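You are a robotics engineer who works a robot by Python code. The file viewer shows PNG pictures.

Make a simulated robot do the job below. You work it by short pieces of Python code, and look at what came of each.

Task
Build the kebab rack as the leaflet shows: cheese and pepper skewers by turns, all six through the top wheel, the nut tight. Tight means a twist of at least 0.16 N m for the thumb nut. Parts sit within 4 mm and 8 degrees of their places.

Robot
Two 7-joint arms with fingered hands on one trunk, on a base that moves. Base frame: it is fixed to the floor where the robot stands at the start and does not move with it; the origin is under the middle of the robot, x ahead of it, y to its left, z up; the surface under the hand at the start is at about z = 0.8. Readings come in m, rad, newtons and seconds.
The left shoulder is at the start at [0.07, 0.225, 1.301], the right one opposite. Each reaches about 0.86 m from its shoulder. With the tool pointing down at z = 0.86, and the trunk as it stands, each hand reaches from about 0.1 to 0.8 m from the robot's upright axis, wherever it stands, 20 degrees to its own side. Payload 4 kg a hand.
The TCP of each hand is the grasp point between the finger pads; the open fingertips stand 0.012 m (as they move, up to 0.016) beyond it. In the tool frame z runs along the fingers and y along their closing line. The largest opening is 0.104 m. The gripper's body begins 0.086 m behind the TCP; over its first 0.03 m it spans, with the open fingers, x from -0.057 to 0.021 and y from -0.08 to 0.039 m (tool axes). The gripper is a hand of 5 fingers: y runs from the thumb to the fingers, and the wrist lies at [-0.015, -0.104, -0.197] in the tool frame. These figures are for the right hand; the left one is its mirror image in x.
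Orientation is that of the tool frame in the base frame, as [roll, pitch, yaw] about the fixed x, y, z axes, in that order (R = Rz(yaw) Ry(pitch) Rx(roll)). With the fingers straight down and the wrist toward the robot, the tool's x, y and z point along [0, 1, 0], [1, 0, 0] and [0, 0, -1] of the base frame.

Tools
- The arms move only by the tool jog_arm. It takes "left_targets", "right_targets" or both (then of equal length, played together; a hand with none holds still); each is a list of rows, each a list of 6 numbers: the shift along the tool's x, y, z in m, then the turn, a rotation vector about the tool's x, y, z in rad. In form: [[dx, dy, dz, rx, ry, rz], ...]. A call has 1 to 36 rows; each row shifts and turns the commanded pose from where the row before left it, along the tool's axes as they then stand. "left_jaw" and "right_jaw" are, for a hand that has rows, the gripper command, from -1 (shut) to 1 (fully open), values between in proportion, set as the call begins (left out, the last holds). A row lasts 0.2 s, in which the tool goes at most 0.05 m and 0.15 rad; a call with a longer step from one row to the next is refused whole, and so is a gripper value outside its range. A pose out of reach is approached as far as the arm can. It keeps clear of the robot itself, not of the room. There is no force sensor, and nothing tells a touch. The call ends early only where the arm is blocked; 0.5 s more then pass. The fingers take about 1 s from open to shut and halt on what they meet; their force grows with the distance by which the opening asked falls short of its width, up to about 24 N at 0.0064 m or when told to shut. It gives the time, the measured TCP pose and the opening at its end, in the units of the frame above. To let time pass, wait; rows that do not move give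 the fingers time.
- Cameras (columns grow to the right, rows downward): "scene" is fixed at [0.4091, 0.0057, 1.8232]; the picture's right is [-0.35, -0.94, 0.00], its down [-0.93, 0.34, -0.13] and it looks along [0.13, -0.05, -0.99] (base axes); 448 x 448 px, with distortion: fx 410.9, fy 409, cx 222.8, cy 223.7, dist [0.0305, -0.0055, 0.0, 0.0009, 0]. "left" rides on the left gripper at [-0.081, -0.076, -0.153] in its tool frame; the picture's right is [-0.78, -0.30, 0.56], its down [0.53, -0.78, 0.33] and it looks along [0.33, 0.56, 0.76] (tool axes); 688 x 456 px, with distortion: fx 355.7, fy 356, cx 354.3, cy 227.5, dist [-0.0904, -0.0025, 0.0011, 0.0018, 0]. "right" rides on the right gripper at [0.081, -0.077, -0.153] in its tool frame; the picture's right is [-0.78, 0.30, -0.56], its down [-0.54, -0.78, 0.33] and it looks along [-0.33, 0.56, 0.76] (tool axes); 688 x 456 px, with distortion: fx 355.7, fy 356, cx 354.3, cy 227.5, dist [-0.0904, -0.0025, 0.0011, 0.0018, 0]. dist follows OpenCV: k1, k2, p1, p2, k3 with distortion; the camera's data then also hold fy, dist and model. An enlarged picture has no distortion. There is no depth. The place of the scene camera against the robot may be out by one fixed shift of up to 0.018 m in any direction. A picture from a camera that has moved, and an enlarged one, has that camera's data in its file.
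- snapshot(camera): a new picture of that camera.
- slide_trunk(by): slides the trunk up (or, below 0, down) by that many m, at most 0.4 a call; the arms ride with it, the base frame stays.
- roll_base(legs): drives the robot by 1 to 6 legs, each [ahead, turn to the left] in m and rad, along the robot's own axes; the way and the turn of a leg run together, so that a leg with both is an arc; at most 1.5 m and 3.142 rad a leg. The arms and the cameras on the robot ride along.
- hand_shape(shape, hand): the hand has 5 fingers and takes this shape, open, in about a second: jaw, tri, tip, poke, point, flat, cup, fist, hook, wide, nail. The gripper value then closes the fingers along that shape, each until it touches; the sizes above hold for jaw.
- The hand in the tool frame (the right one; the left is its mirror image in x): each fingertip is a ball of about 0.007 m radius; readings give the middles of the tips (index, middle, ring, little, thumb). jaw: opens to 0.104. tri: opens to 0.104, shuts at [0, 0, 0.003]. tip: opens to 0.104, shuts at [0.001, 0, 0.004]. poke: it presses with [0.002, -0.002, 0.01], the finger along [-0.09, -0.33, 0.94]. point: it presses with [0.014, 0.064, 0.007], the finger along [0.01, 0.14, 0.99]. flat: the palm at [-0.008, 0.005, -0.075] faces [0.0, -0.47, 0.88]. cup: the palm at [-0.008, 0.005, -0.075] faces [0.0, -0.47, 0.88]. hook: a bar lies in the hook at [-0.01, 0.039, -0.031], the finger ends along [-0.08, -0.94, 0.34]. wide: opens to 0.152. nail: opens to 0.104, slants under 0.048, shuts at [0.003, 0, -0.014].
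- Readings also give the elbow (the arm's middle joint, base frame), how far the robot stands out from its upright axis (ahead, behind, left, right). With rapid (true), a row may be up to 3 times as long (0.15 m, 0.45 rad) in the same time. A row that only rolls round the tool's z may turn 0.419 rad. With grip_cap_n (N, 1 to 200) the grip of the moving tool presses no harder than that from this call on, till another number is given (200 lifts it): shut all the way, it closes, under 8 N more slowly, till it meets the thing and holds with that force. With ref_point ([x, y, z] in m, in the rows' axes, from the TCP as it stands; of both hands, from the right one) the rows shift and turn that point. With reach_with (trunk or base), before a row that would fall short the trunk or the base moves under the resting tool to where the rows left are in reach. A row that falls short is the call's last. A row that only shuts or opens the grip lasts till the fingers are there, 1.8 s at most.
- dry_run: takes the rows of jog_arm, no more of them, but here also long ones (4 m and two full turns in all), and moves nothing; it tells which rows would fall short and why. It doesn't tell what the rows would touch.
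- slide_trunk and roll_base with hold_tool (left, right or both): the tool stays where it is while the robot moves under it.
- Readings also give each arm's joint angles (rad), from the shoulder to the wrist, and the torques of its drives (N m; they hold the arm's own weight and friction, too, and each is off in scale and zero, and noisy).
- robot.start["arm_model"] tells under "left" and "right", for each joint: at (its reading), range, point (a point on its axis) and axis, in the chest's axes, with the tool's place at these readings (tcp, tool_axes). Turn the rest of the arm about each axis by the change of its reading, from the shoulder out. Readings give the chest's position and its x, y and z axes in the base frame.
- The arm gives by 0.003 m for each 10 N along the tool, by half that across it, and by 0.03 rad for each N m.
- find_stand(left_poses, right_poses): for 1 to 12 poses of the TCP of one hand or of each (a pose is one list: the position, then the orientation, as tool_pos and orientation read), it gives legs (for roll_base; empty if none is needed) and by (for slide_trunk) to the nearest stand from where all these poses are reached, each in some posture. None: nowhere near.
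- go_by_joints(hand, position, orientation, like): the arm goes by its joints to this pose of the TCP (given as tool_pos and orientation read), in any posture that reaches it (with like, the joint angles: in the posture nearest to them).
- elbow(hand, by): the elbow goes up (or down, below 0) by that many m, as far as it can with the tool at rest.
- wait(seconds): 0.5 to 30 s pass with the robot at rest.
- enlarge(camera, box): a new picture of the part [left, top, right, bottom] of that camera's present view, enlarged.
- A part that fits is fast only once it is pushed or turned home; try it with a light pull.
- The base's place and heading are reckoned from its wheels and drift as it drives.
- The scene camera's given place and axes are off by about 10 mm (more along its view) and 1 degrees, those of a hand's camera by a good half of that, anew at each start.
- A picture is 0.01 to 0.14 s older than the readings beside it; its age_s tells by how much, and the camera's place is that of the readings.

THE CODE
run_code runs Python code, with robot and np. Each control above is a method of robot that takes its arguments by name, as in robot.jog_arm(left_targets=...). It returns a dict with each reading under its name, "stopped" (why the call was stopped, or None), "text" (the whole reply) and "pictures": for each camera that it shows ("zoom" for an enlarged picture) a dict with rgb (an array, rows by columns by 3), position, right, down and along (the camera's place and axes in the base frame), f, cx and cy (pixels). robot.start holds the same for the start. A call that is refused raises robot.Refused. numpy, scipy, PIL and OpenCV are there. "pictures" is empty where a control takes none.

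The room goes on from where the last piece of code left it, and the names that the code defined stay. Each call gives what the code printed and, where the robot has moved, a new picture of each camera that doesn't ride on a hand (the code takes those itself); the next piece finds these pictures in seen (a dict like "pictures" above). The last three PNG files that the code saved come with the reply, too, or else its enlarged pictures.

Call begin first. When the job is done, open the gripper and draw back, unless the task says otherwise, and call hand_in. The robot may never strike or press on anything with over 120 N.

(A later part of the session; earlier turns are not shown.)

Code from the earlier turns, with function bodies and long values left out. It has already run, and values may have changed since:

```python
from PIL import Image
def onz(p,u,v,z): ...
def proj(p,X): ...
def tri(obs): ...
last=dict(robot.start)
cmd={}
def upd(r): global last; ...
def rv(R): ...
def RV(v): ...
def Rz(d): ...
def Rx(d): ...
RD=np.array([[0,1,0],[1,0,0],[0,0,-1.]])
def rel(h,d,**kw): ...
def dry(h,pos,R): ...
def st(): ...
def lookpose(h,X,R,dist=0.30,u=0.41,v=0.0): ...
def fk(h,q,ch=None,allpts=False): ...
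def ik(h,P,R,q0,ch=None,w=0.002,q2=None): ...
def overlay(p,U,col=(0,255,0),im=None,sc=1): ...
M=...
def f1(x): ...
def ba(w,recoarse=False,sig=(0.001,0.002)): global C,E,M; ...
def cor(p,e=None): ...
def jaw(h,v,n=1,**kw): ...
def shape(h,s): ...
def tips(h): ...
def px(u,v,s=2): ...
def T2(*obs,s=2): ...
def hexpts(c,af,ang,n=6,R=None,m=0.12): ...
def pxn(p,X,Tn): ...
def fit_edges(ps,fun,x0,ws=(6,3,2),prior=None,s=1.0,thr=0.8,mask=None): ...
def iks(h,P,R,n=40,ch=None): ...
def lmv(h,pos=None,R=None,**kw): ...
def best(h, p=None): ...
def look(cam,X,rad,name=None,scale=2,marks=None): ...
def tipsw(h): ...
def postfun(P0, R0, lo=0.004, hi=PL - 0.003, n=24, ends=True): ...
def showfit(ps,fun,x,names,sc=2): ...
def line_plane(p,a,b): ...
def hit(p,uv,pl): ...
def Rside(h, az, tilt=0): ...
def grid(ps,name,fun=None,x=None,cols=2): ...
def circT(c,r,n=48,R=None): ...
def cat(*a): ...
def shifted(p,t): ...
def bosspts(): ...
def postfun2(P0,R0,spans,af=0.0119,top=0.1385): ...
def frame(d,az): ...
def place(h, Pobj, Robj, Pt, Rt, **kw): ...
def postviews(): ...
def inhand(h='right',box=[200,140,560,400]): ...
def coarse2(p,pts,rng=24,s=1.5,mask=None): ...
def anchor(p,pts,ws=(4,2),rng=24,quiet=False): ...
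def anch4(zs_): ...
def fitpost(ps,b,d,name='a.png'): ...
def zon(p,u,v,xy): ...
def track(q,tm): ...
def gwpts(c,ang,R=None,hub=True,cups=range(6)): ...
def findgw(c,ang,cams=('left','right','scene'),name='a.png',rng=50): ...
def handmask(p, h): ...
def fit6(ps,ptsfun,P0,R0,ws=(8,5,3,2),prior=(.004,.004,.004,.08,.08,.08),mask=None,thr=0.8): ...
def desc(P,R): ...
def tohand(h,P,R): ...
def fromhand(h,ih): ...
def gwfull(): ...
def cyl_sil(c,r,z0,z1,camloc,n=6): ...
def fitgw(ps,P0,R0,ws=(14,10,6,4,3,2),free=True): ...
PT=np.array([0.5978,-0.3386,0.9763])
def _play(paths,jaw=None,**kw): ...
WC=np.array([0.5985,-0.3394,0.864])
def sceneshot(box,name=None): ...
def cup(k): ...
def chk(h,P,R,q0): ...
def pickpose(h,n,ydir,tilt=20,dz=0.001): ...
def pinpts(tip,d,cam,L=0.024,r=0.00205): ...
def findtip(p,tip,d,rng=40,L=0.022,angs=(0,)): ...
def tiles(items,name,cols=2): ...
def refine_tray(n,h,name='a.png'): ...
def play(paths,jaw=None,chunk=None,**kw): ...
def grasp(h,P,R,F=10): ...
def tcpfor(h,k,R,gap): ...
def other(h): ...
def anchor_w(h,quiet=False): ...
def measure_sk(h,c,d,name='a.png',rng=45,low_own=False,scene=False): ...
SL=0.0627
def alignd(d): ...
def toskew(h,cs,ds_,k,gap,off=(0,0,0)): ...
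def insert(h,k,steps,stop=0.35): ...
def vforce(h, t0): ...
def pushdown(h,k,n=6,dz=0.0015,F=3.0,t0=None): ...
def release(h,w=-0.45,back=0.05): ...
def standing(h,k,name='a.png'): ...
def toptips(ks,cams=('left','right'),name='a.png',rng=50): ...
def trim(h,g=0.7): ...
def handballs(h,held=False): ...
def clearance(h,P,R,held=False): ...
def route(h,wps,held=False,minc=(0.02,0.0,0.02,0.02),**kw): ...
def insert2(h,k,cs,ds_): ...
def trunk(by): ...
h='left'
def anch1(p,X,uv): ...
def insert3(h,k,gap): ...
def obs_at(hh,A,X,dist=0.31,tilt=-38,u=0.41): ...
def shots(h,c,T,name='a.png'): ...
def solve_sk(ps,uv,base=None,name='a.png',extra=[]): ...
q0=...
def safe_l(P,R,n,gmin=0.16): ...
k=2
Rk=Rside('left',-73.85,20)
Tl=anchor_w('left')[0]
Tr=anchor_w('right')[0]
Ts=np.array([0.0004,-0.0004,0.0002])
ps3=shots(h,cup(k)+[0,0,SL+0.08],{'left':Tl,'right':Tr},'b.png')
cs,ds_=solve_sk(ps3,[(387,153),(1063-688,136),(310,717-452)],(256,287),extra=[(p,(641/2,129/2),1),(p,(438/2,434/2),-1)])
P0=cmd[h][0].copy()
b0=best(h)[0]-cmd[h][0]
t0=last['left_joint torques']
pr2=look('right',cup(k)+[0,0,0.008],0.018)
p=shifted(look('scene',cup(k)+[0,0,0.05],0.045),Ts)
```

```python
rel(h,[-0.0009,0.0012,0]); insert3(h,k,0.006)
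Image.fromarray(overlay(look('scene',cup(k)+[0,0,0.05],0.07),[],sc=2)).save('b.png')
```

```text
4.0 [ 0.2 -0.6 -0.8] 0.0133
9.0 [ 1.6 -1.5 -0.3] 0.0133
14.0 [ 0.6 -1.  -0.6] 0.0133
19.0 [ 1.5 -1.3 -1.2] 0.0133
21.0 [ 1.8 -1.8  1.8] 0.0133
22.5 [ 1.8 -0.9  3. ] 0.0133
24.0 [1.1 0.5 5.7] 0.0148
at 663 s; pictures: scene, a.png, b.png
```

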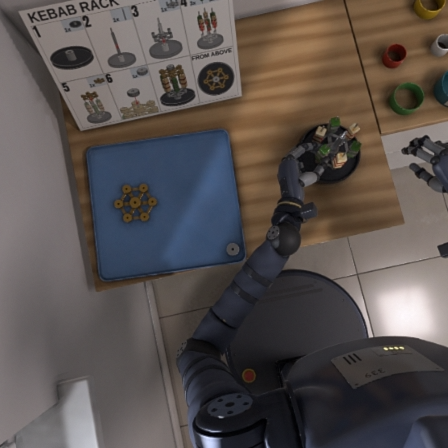

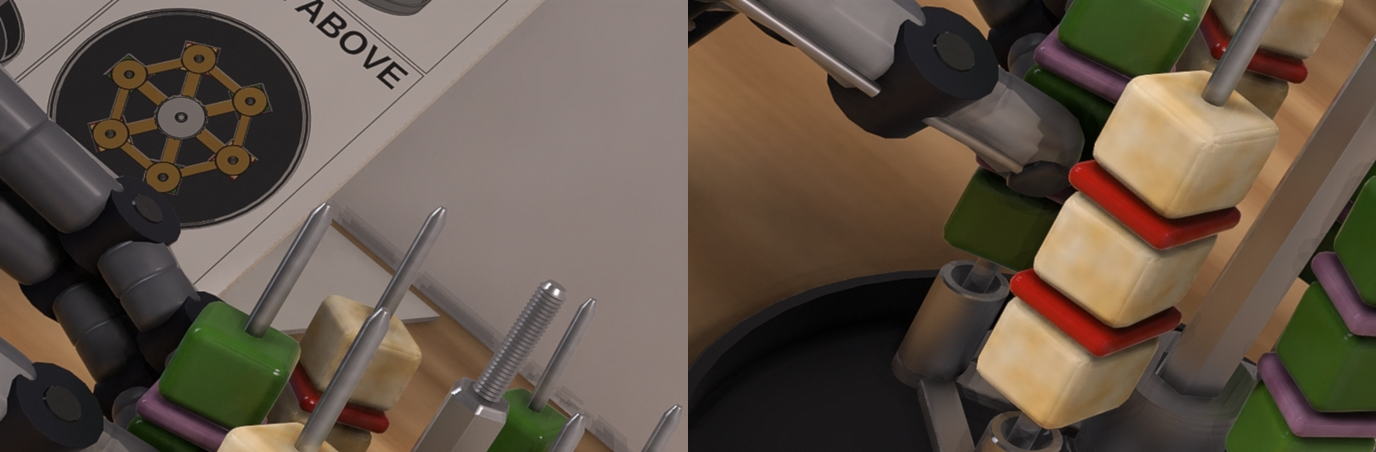

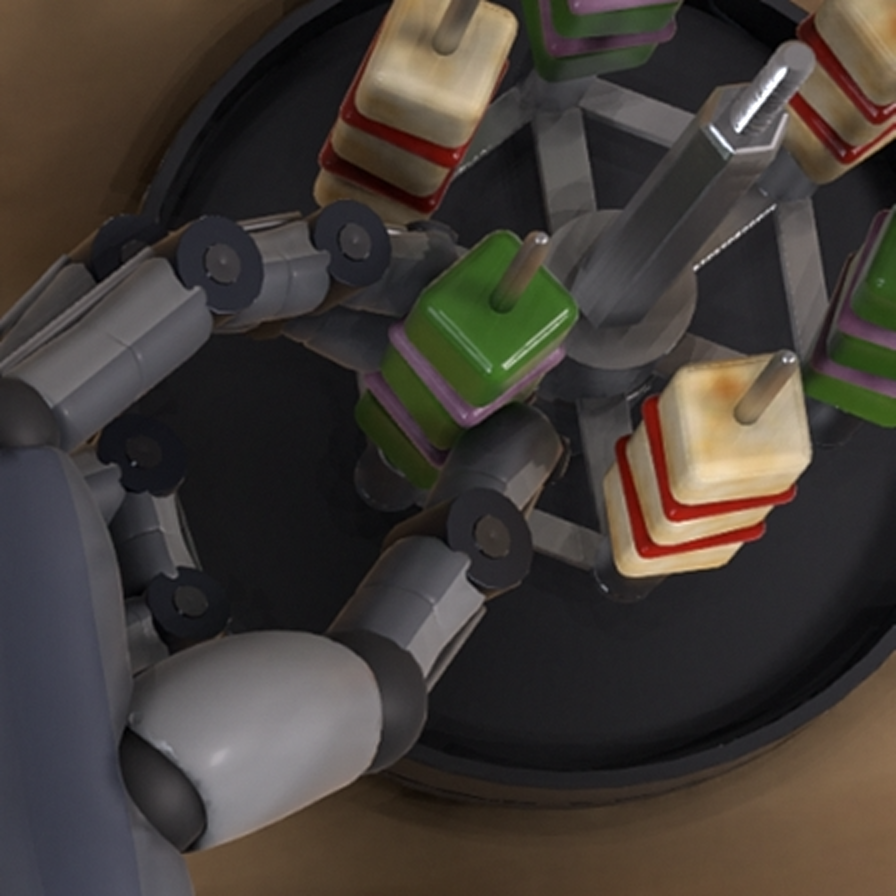

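```python
rel(h,[0,0,0.002]); jaw(h,-0.54,grip_cap_n=200); print(last['left_width'])
z=cmd[h][1][:,2].copy(); z[2]=0; z/=np.linalg.norm(z)
print(lmv(h,cmd[h][0]-z*0.02+[0,0,0.003],ds=0.005)); print(lmv(h,cmd[h][0]-z*0.04+[0,0,0.02],ds=0.01)); st()
Image.fromarray(overlay(look('scene',WC+[0,0,0.05],0.085),[],sc=2)).save('a.png')
Image.fromarray(overlay(look('left',WC+[0,0,0.05],0.075),[],sc=2)).save('b.png')
Image.fromarray(overlay(look('right',WC+[0,0,0.05],0.075),[],sc=2)).save('c.png')
```

```text
0.0232
True
True
left [ 0.5687 -0.234   0.9259] err [ 0.2486  0.8842 -0.3767] [ 0.285   0.1392 -0.4273] w 0.0231 
   q [0.077, 0.422, -0.749, 2.046, -0.33, -0.618, 2.037] elb [0.2428, 0.1763, 0.9271]
right [ 0.4969 -0.4361  0.9867] err [ 0.3146  1.0492 -0.5713] [ 0.1601 -0.2239  0.1134] w 0.0257 
   q [-0.024, 1.368, -0.586, 2.445, 2.688, 0.642, -1.567] elb [0.0845, -0.7062, 1.1534]
t 667.7 chest [0.0862, -0.1513, 1.2305] [0.0882, -0.1522, -0.152] [0.53, 0.27, 0.423, 0.619]
at 668 s; pictures: scene, a.png, b.png, c.png
```

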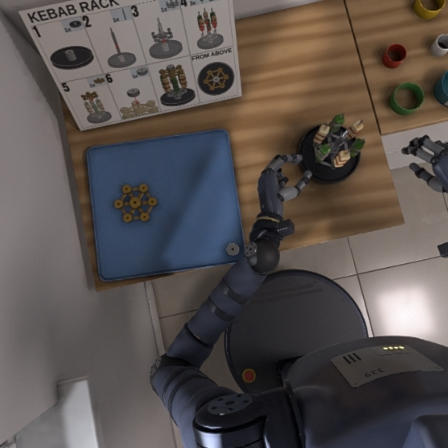

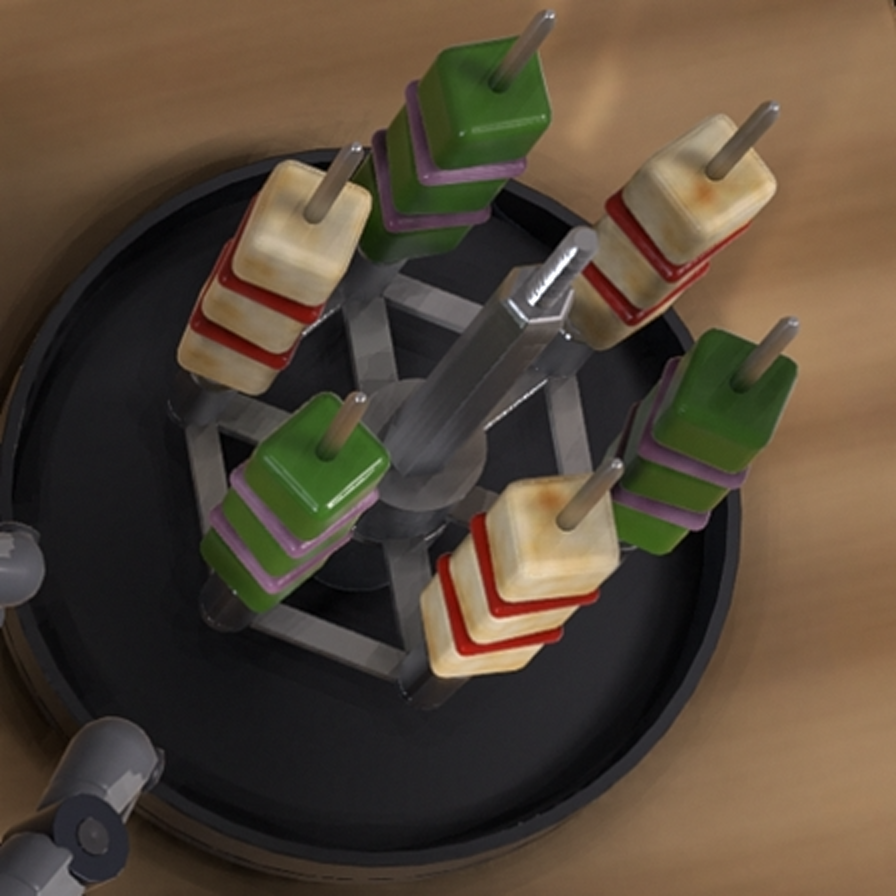

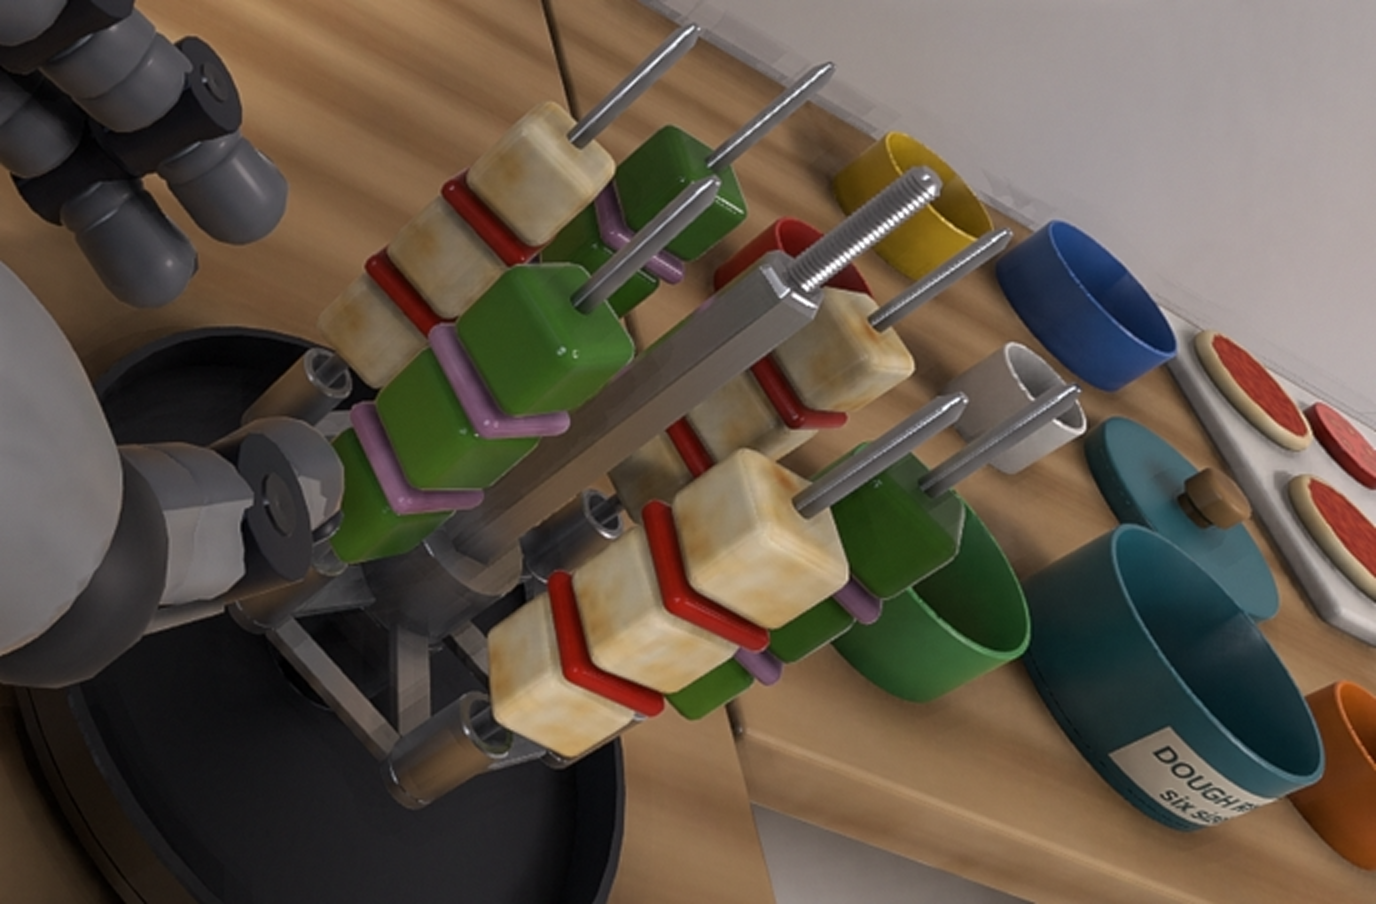

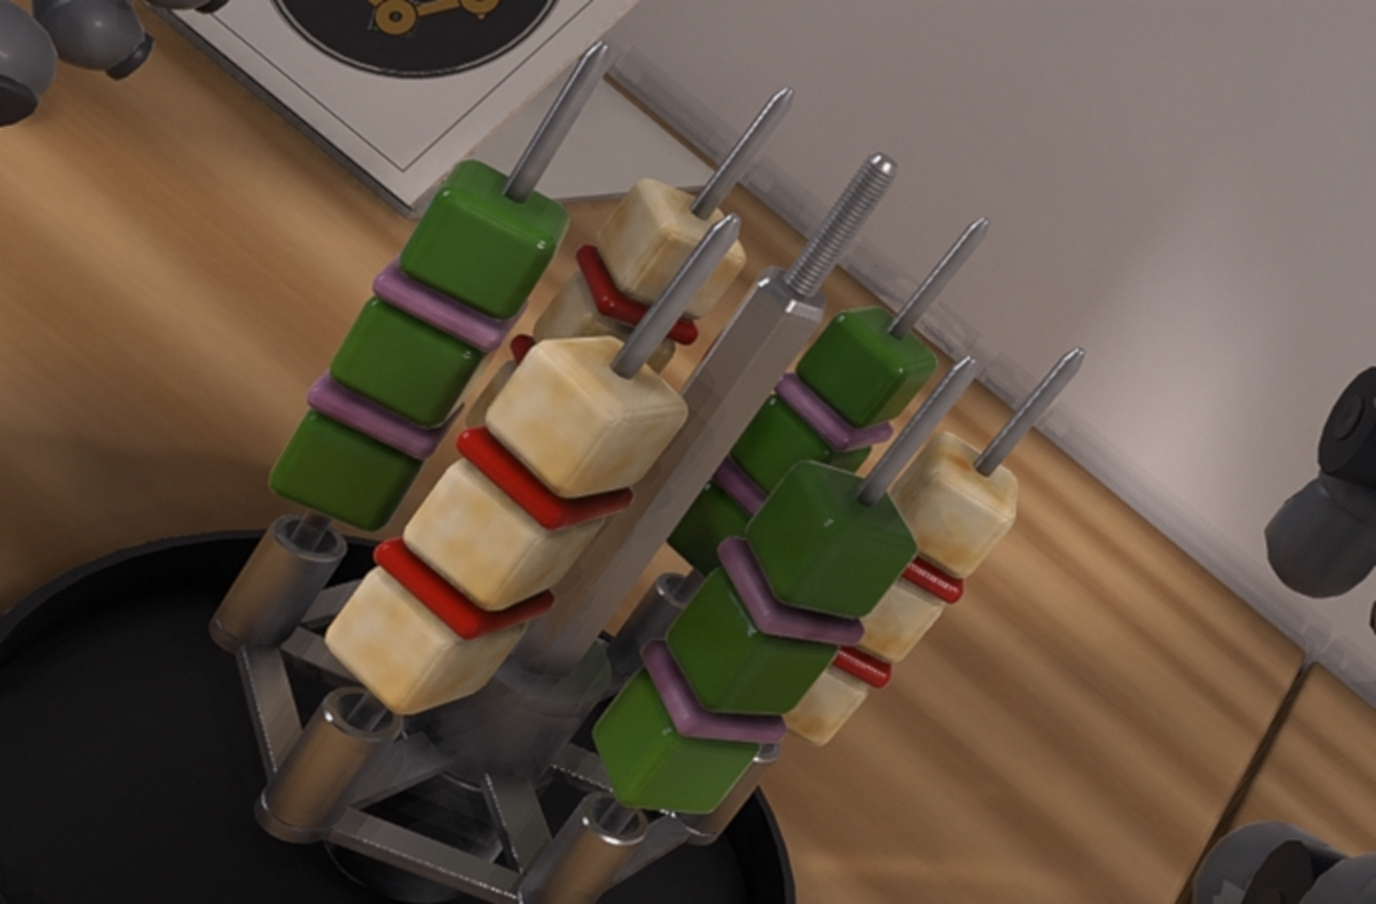

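```python
pS=look('scene',WC+[0,0,0.05],0.085); pL=look('left',WC+[0,0,0.05],0.075); pR=look('right',WC+[0,0,0.05],0.075)
uL={1:(695,29),0:(829,66),2:(714,182),'s':(927,181),5:(1008,233),3:(963,398),4:(1075,389)}
uR={2:(602,46),1:(788,91),'s':(882,160),3:(734,218),0:(984,221),4:(970,360),5:(1080,351)}
uS={0:(549,17),1:(355,149),5:(772,108),'s':(584,241),4:(792,324),2:(358,399),3:(615,466)}
hv=lambda u:(u[0]/2,u[1]/2)
Xs,r=tri([(pS,*hv(uS['s'])),(pL,*hv(uL['s'])),(pR,*hv(uR['s']))]); print('stud',Xs,np.round(np.array(r)*1000,1))
pp=[anch1(p_,Xs,hv(u_['s'])) for p_,u_ in ((pS,uS),(pL,uL),(pR,uR))]
TIP={}
for kk in range(6):
    X,r=tri([(p_,*hv(u_[kk])) for p_,u_ in zip(pp,(uS,uL,uR))]); TIP[kk]=X; print(kk,((X-Xs-(cup(kk)-WC))*1000).round(1),np.round(np.array(r)*1000,1))
print(M['BW'])
print(route(h,[([0.58,-0.17,0.98],Rside('left',-80,35)),([0.62,-0.06,0.96],Rside('left',-90,60)),([0.66,0.04,0.87],Rside('left',-90,55))])); st()
p=look('scene',[0.645,0.15,0.815],0.07,'a.png'); p=look('left',[0.645,0.15,0.815],0.06,'b.png')
```

```text
stud [ 0.5991 -0.3392  0.9756] [0.9 0.8 0.4]
0 [  2.4  -3.8 -10.1] [0.5 0.6 0.5]
1 [  3.  -3. -10.] [0.3 0.3 0.3]
2 [ 1.1  3.3 -9.9] [0.2 0.4 0.3]
3 [ 3.6 -4.2 -9.7] [0.5 0.4 0.4]
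4 [  5.2  -2.7 -10.1] [0.4 0.5 0.4]
5 [ 2.1 -4.4 -9.9] [0.6 0.5 0.5]
[0.6722 0.143  0.8163 0.2719 0.042  0.0104 0.0026 0.0044 0.0134]
ELBOW GUARD [0.3069, 0.2364, 0.9729]
elbow lowered [0.3069, 0.2364, 0.9729] -> [0.2647, 0.2003, 0.9415]
ELBOW GUARD [0.2983, 0.2234, 0.9617]
elbow lowered [0.2983, 0.2234, 0.9617] -> [0.2559, 0.1645, 0.9236]
ELBOW GUARD [0.2944, 0.2097, 0.9569]
elbow lowered [0.2944, 0.2097, 0.9569] -> [0.2678, 0.1403, 0.919]
ELBOW GUARD [0.2629, 0.2167, 0.9492]
elbow lowered [0.2629, 0.2167, 0.9492] -> [0.2698, 0.0876, 0.9087]
True
left [0.6605 0.0393 0.8711] err [ 0.5 -0.7  1.1] [ 0.2782 -0.1699 -0.2717] w 0.0231 
   q [0.159, 0.206, 0.319, 1.778, 0.74, -1.351, 0.127] elb [0.2685, 0.1213, 0.9178]
right [ 0.497  -0.4368  0.9863] err [ 0.4146  0.3492 -0.9713] [ 0.2055 -0.1567  0.1707] w 0.0257 
   q [-0.024, 1.367, -0.588, 2.443, 2.684, 0.642, -1.567] elb [0.0845, -0.7062, 1.1534]
t 679.7 chest [0.0846, -0.1537, 1.23] [0.0882, -0.1522, -0.152] [0.593, 0.27, 0.442, 0.62]
at 680 s; pictures: scene, a.png, b.png
```

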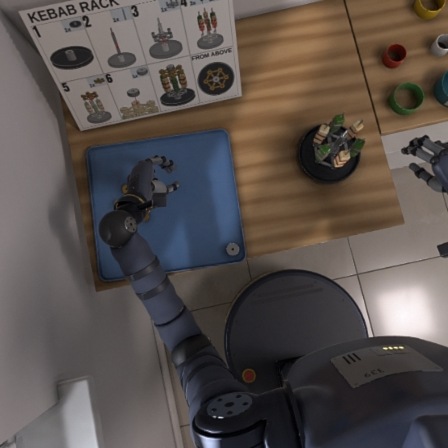

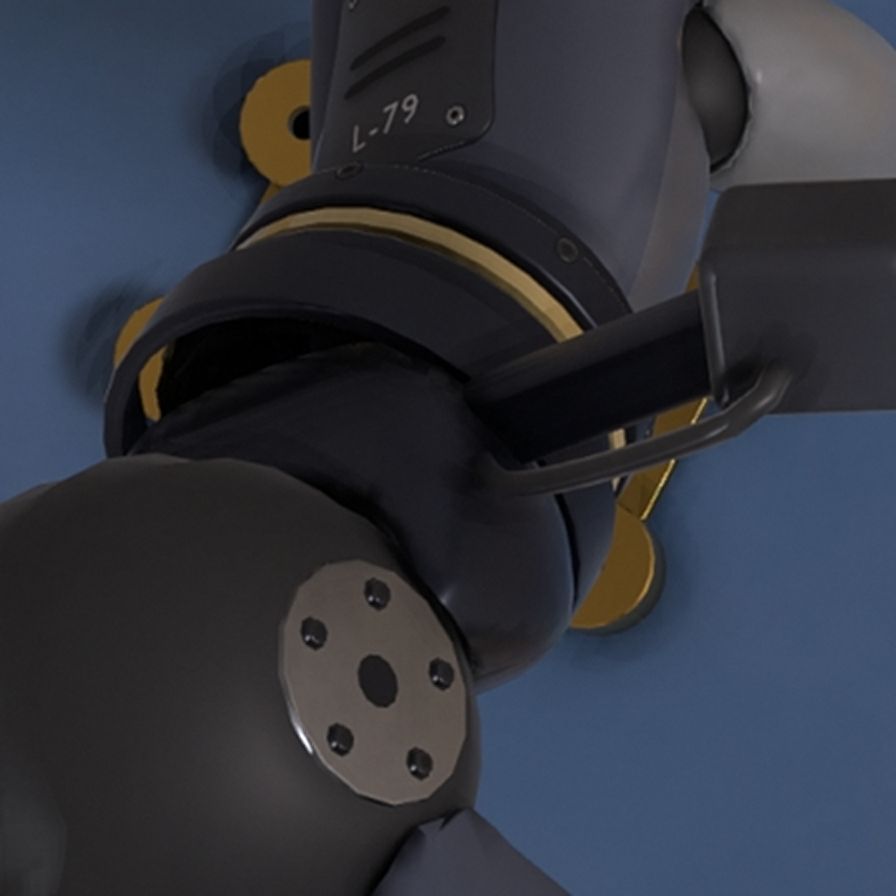

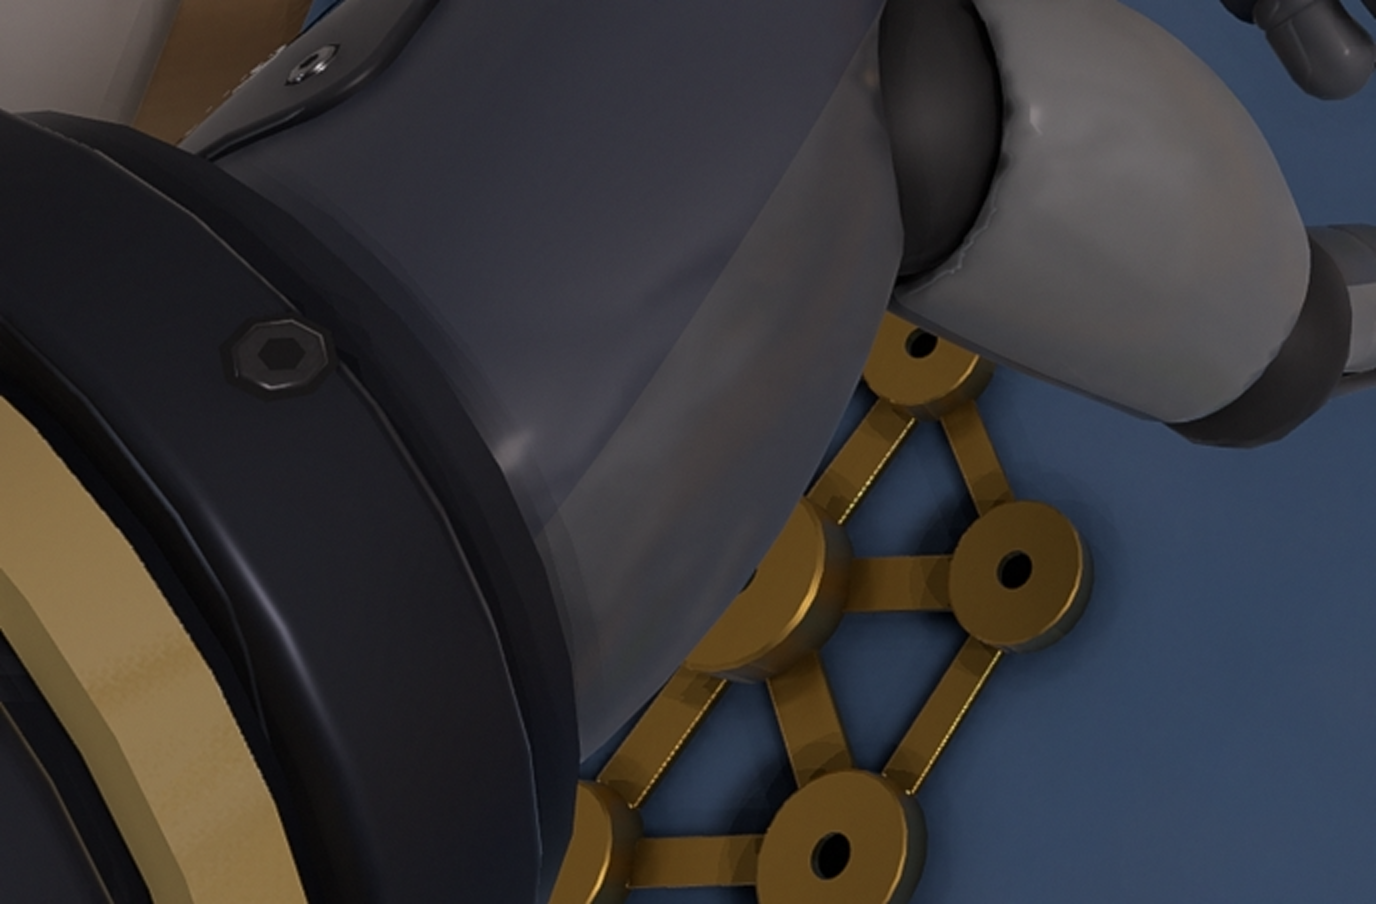

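```python
X=np.array([0.645,0.15,0.812])
for yw in (20,40,60):
    Ro=Rz(yw)@RD@Rx(-35); Po=lookpose('left',X,Ro,0.27,u=0.41,v=0.15); q,e=ik('left',Po,Ro,last['left_joints'] if 'left_joints' in last else q0,q2=0.3)
    print(yw,Po,clearance('left',Po,Ro),dry('left',Po,Ro)[:40],q.round(2),e,fk('left',q,None,True)[2][3])
print([k_ for k_ in last if 'left' in k_])
```

```text
20 [0.5674 0.1829 0.896 ] [0.3305 0.0459 0.0778 0.2862] every row is in reach
left fingertips at [-0.49  0.3   0.21  2.27 -0.41 -0.76  0.8 ] 5.612919552882453e-05 [0.0737 0.1784 0.9438]
40 [0.5608 0.1544 0.896 ] [0.2586 0.0459 0.1156 0.2907] every row is in reach
left fingertips at [-0.31  0.3  -0.13  2.24 -0.87 -1.29  1.13] 4.797754868641748e-05 [0.1251 0.1643 0.9232]
60 [0.5644 0.1253 0.896 ] [0.204  0.0459 0.1427 0.2881] every row is in reach
left fingertips at [-0.    0.3  -0.42  2.05 -1.03 -1.82  1.29] 3.528445816595291e-05 [0.2171 0.1452 0.9127]
['left_tool_pos', 'left_orientation', 'left_width', 'left_shape', 'left_fingertips', 'left_joint angles', 'left_joint torques', 'left_elbow', "left joints allow a turn about the tool's z of", 'trunk travel left (down, up)']
at 680 s; pictures: scene
```

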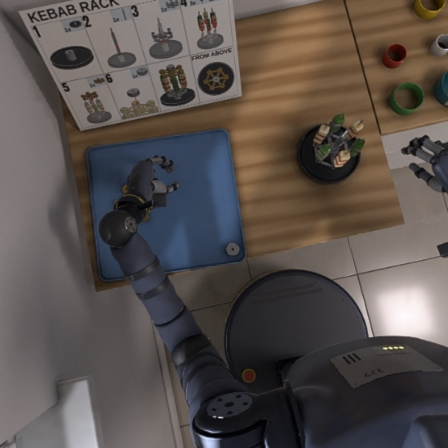

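```python
Ro=Rz(35)@RD@Rx(-35); Po=lookpose('left',X,Ro,0.27,u=0.41,v=0.15)
print(safe_l([0.62,0.06,0.91],Rz(10)@RD@Rx(-10),3)); print(safe_l(Po,Ro,4)); st()
pS=look('scene',X,0.07,'a.png'); pL=look('left',X,0.05,'b.png')
```

```text
True
True
left [0.5628 0.1616 0.8983] err [ 1.2756 -0.1166  2.3181] [ 0.2774  0.0025 -0.382 ] w 0.0231 
   q [-0.375, 0.229, -0.005, 2.272, -0.791, -1.093, 1.011] elb [0.1019, 0.1468, 0.9236]
right [ 0.4969 -0.4363  0.9882] err [0.3146 0.8492 0.9287] [ 0.1492 -0.1677  0.1135] w 0.0257 
   q [-0.024, 1.368, -0.586, 2.445, 2.688, 0.642, -1.567] elb [0.0845, -0.7062, 1.1534]
t 685.8 chest [0.0863, -0.1525, 1.2298] [0.0882, -0.1522, -0.152] [0.486, 0.27, 0.418, 0.619]
at 686 s; pictures: scene, a.png, b.png
```

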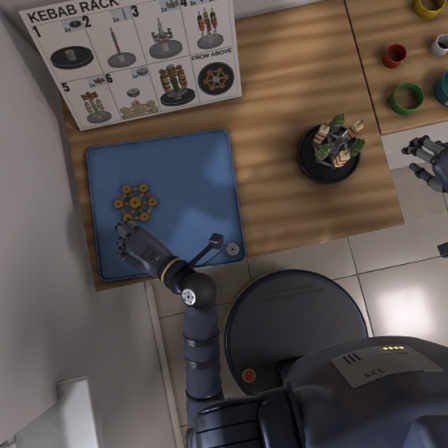

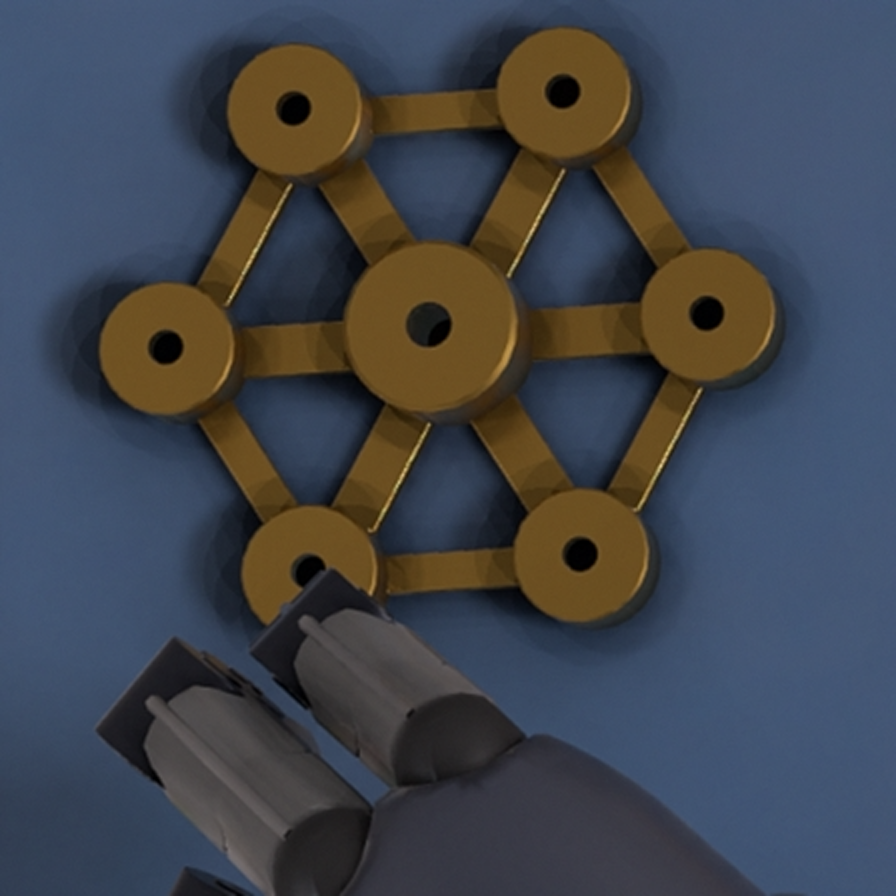

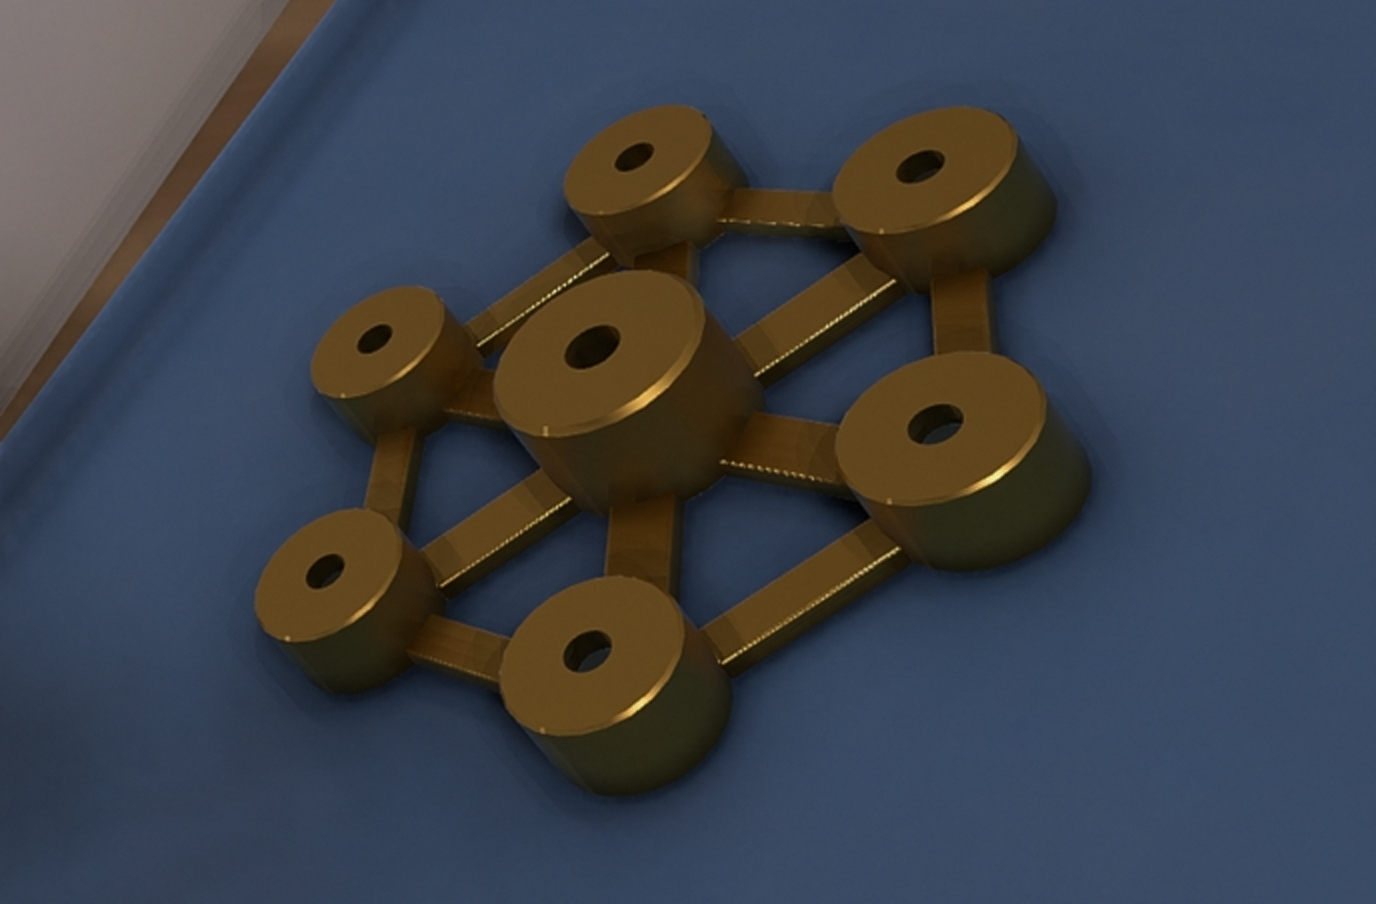

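```python
Hs=[(294,108),(562,90),(706,313),(580,553),(166,347)]
Hl=[(634,157),(920,166),(935,424),(587,651),(324,571),(374,338)]
for u in Hs: print(onz(pS,u[0]/2,u[1]/2,0.8163))
for u in Hl: print(onz(pL,u[0]/2,u[1]/2,0.8163))
print(onz(pS,428/2,325/2,0.8207),onz(pL,592/2,347/2,0.8207))
```

```text
[0.6857 0.1616 0.8163]
[0.6741 0.1215 0.8163]
[0.6332 0.1116 0.8163]
[0.6043 0.1419 0.8163]
[0.6568 0.192  0.8163]
[0.6845 0.1622 0.8163]
[0.6727 0.1218 0.8163]
[0.6318 0.1119 0.8163]
[0.6029 0.1424 0.8163]
[0.6147 0.1829 0.8163]
[0.6557 0.1928 0.8163]
[0.6451 0.152  0.8207] [0.6443 0.1528 0.8207]
at 686 s; pictures: none, as the robot has not moved
```

```python
BC=np.array([0.6443,0.1523,0.8163]); BA=np.radians(13.6)
R=Rz(13.6-30)@RD
jaw(h,-0.36,grip_cap_n=200); T_=tips(h); print(last['left_width'],T_[[0,1,4]].ravel()*1000)
hubT=np.array([(T_[0,0]+T_[1,0])/2*0.6,(T_[0,1]+T_[1,1])/2-0.0207,0.0037])
P=np.array([BC[0],BC[1],0.8160])-R@hubT; print(hubT,P)
print(safe_l([0.62,0.15,0.89],Rz(0)@RD@Rx(-12),3)); print(safe_l(P+[0,0,0.035],R,2)); trim(h); lmv(h,P+[0,0,0.016],R,ds=0.008); trim(h); lmv(h,P+[0,0,0.016],R); st()
def bwpts(ks=range(6),hub=True):
    L=[]
    for k_ in ks:
        cc=0.042*np.array([np.cos(k_*np.pi/3),np.sin(k_*np.pi/3),0]); L+=[circT(cc,0.0026,12),circT(cc,0.0100,28)]
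    if hub: L+=[circT(np.array([0,0,0.0044]),0.0127,32),circT(np.array([0,0,0.0044]),0.0034,12)]
    return cat(*L)
pL=look('left',BC,0.06); Pw,Rw,q,fun,x=fit6([pL],bwpts(),BC,RV(np.array([0,0,BA])),prior=(.003,.003,.0002,.002,.002,.05)); print(Pw,q,np.degrees(rv(Rw)))
tw=tipsw(h)[[0,1,4]]; print((tw-Pw)*1000,np.linalg.norm((tw-Pw)[:,:2],axis=1)*1000)
Image.fromarray(overlay(pL,proj(pL,np.vstack([fun(x,pL)[0],tw])),sc=2)).save('a.png')
```

```text
0.0315 [ -9.3  24.    4.    8.2  23.6   3.1  -0.4 -23.5   3.2]
[-0.0003  0.0031  0.0037] [0.6414 0.1535 0.8197]
tuck [0.1273, 0.2063, 0.9401] -> [0.1204, 0.1397, 0.9172]
tuck [0.1564, 0.2015, 0.9338] -> [0.157, 0.1374, 0.9134]
tuck [0.2021, 0.1855, 0.924] -> [0.2172, 0.0992, 0.905]
True
True
left [0.6406 0.1544 0.8354] err [-0.8193  0.9082 -0.3   ] [ 0.679   0.074  -0.0881] w 0.0316 
   q [0.112, 0.325, 0.323, 1.792, 0.522, -1.391, -0.363] elb [0.2574, 0.1612, 0.9246]
right [ 0.497  -0.4361  0.9882] err [0.4146 1.0492 0.9287] [ 0.1492 -0.1677  0.1135] w 0.0257 
   q [-0.024, 1.367, -0.588, 2.443, 2.684, 0.641, -1.567] elb [0.0845, -0.7062, 1.1534]
t 695.5 chest [0.0857, -0.152, 1.2304] [0.0882, -0.1522, -0.152] [0.567, 0.27, 0.461, 0.619]
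[0.6441 0.1517 0.8169] (186, 0.4494551955665611, 0.8602150537634409) [ 0.0717 -0.047  13.6957]
[[ 16.8544 -12.9982  14.267 ]
 [ 21.8713   3.2437  14.553 ]
 [-26.1652   9.0057  15.3829]] [21.2844 22.1105 27.6716]
at 696 s; pictures: scene, a.png
```

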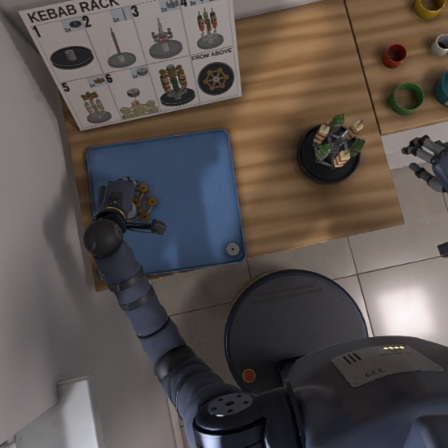

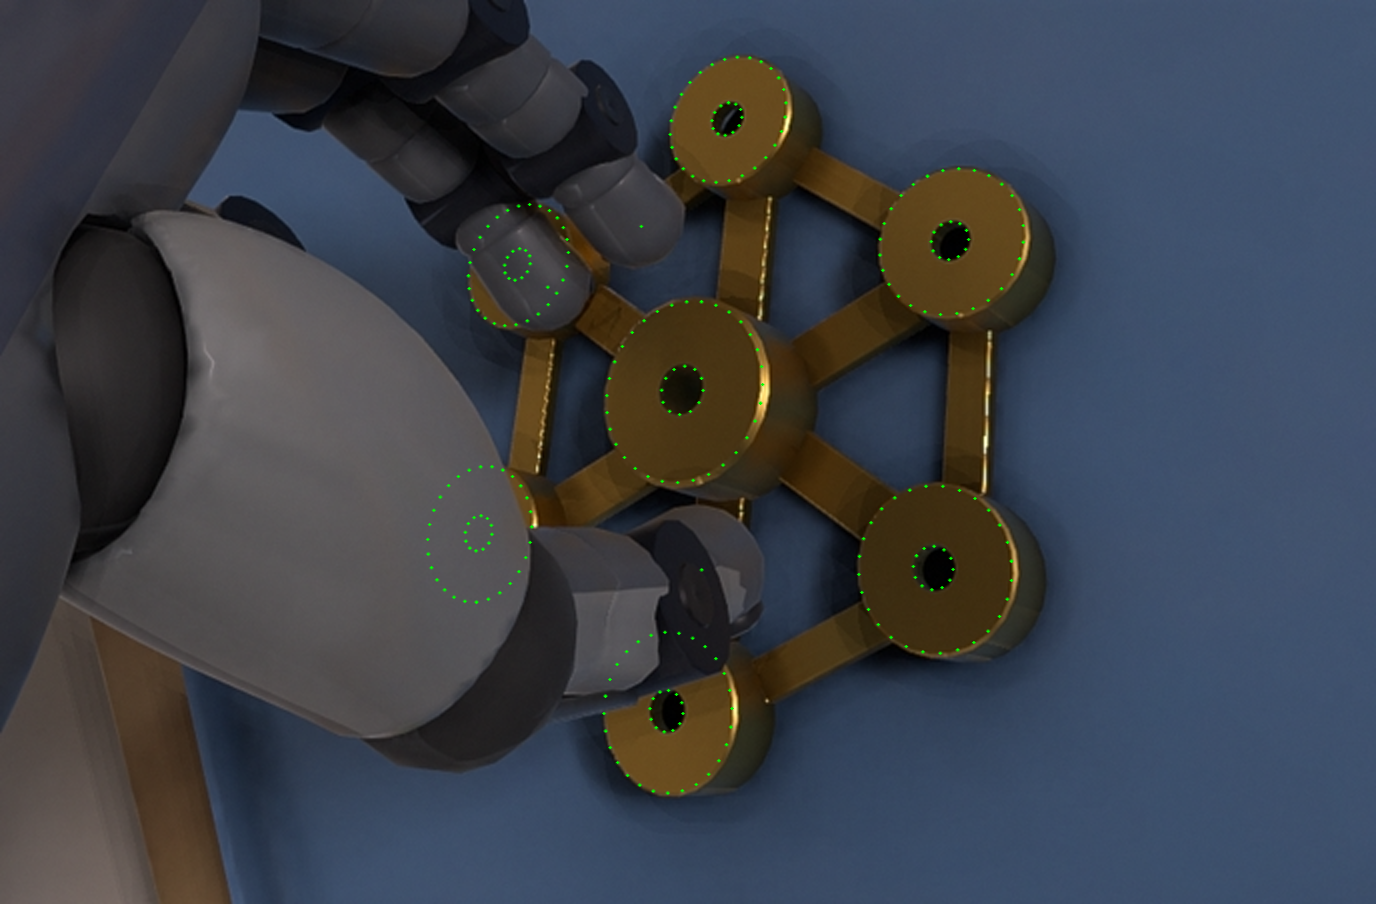

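```python
rel(h,R[:,1]*0.0010+np.array([0,-0.0006,0])); t0=last['left_joint torques']
for dz in (0.006,0.004,0.003,0.002,0.0015):
    rel(h,[0,0,-dz],ds=0.002); f=vforce(h,t0); tw=tipsw(h)[[0,1,4]]; print(f.round(1),tw[:,2],np.linalg.norm((tw-Pw)[:,:2],axis=1)*1000)
    if f[2]>3: break
a=inhand(h,[200,150,560,420])
jaw(h,-1,grip_cap_n=6); print(last['left_width'],tips(h)[[0,1,4]].ravel()*1000)
jaw(h,-1,n=2,grip_cap_n=12); print(last['left_width'],tips(h)[[0,1,4]].ravel()*1000)
grid([a,inhand(h,[200,150,560,420])],'a.png')
```

```text
[ 0.3 -0.1  0.2] [0.8263 0.8266 0.8274] [25.2355 24.7749 24.1047]
[-0.4  0.1  0.8] [0.8212 0.8215 0.8223] [26.454  25.7696 22.9602]
[ 0.3 -0.5 -0.8] [0.8184 0.8187 0.8195] [24.4554 24.1902 24.8169]
[0.1 0.2 0.3] [0.8165 0.8168 0.8176] [24.7626 24.9131 24.26  ]
[-0.1 -0.1  0.3] [0.8153 0.8156 0.8164] [24.9814 25.6528 23.7826]
0.0187 [ -8.4  16.3   4.6   7.7  15.9   4.3   0.  -16.7   3.5]
0.0169 [ -9.3  15.5   3.    8.6  14.7   4.5   0.3 -14.1   2.9]
at 701 s; pictures: scene, a.png
```

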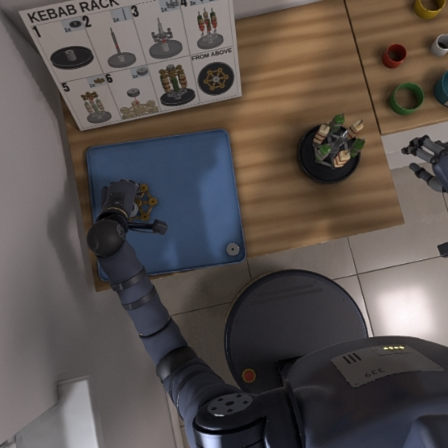

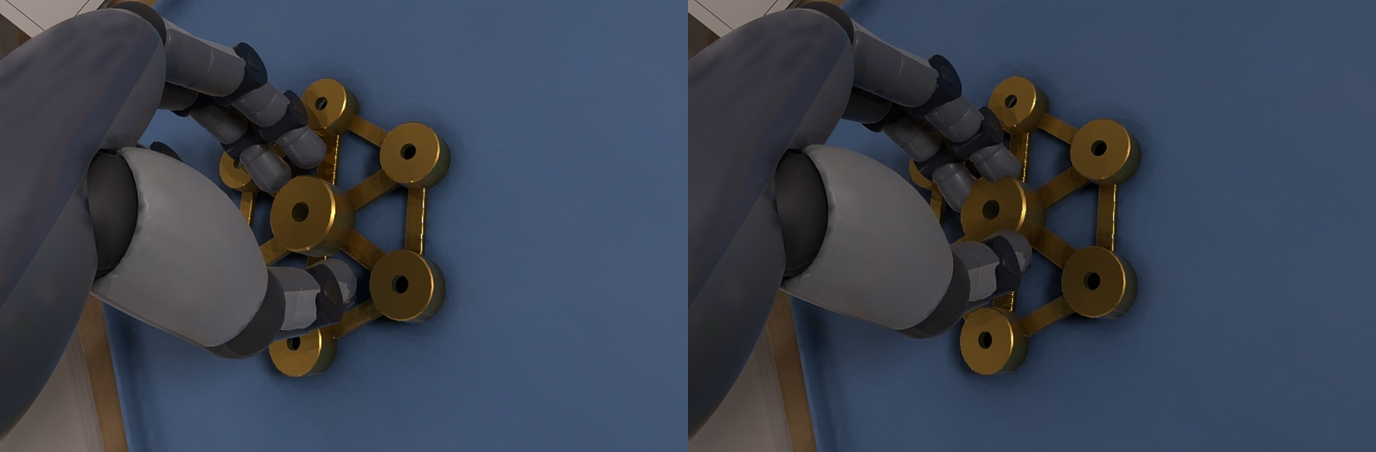

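```python
rel(h,[0,0,0.004],ds=0.002); print(last['left_width']); rel(h,[0,0,0.006],ds=0.003); upd(robot.wait(seconds=1.5)); print(last['left_width'],tips(h)[[0,1,4]].ravel()*1000)
pL=look('left',BC+[0,0,0.01],0.06); Pw,Rw,q,fun,x=fit6([pL],bwpts([0,5,4,3],hub=True),BC+[0,0,0.01],RV(np.array([0,0,BA])),prior=(.003,.003,.003,.05,.05,.05)); print(Pw,q,np.degrees(rv(Rw)))
tw=tipsw(h)[[0,1,4]]; print((tw-Pw)*1000,np.linalg.norm((tw-Pw)[:,:2],axis=1)*1000)
Image.fromarray(overlay(pL,proj(pL,np.vstack([fun(x,pL)[0],tw])),sc=2)).save('a.png')
```

```text
0.0155
0.0156 [ -9.3  15.5   3.5   9.1  14.4   3.8   0.6 -12.4   1.6]
[0.6434 0.1508 0.8277] (149, 0.44591822592341324, 0.8053691275167785) [-2.0087  5.6882 13.9289]
[[ 10.8776 -11.0975  -2.4491]
 [ 15.0803   6.8518  -2.5957]
 [-13.0242   6.3431  -0.3139]] [15.5395 16.5639 14.4867]
at 705 s; pictures: scene, a.png
```

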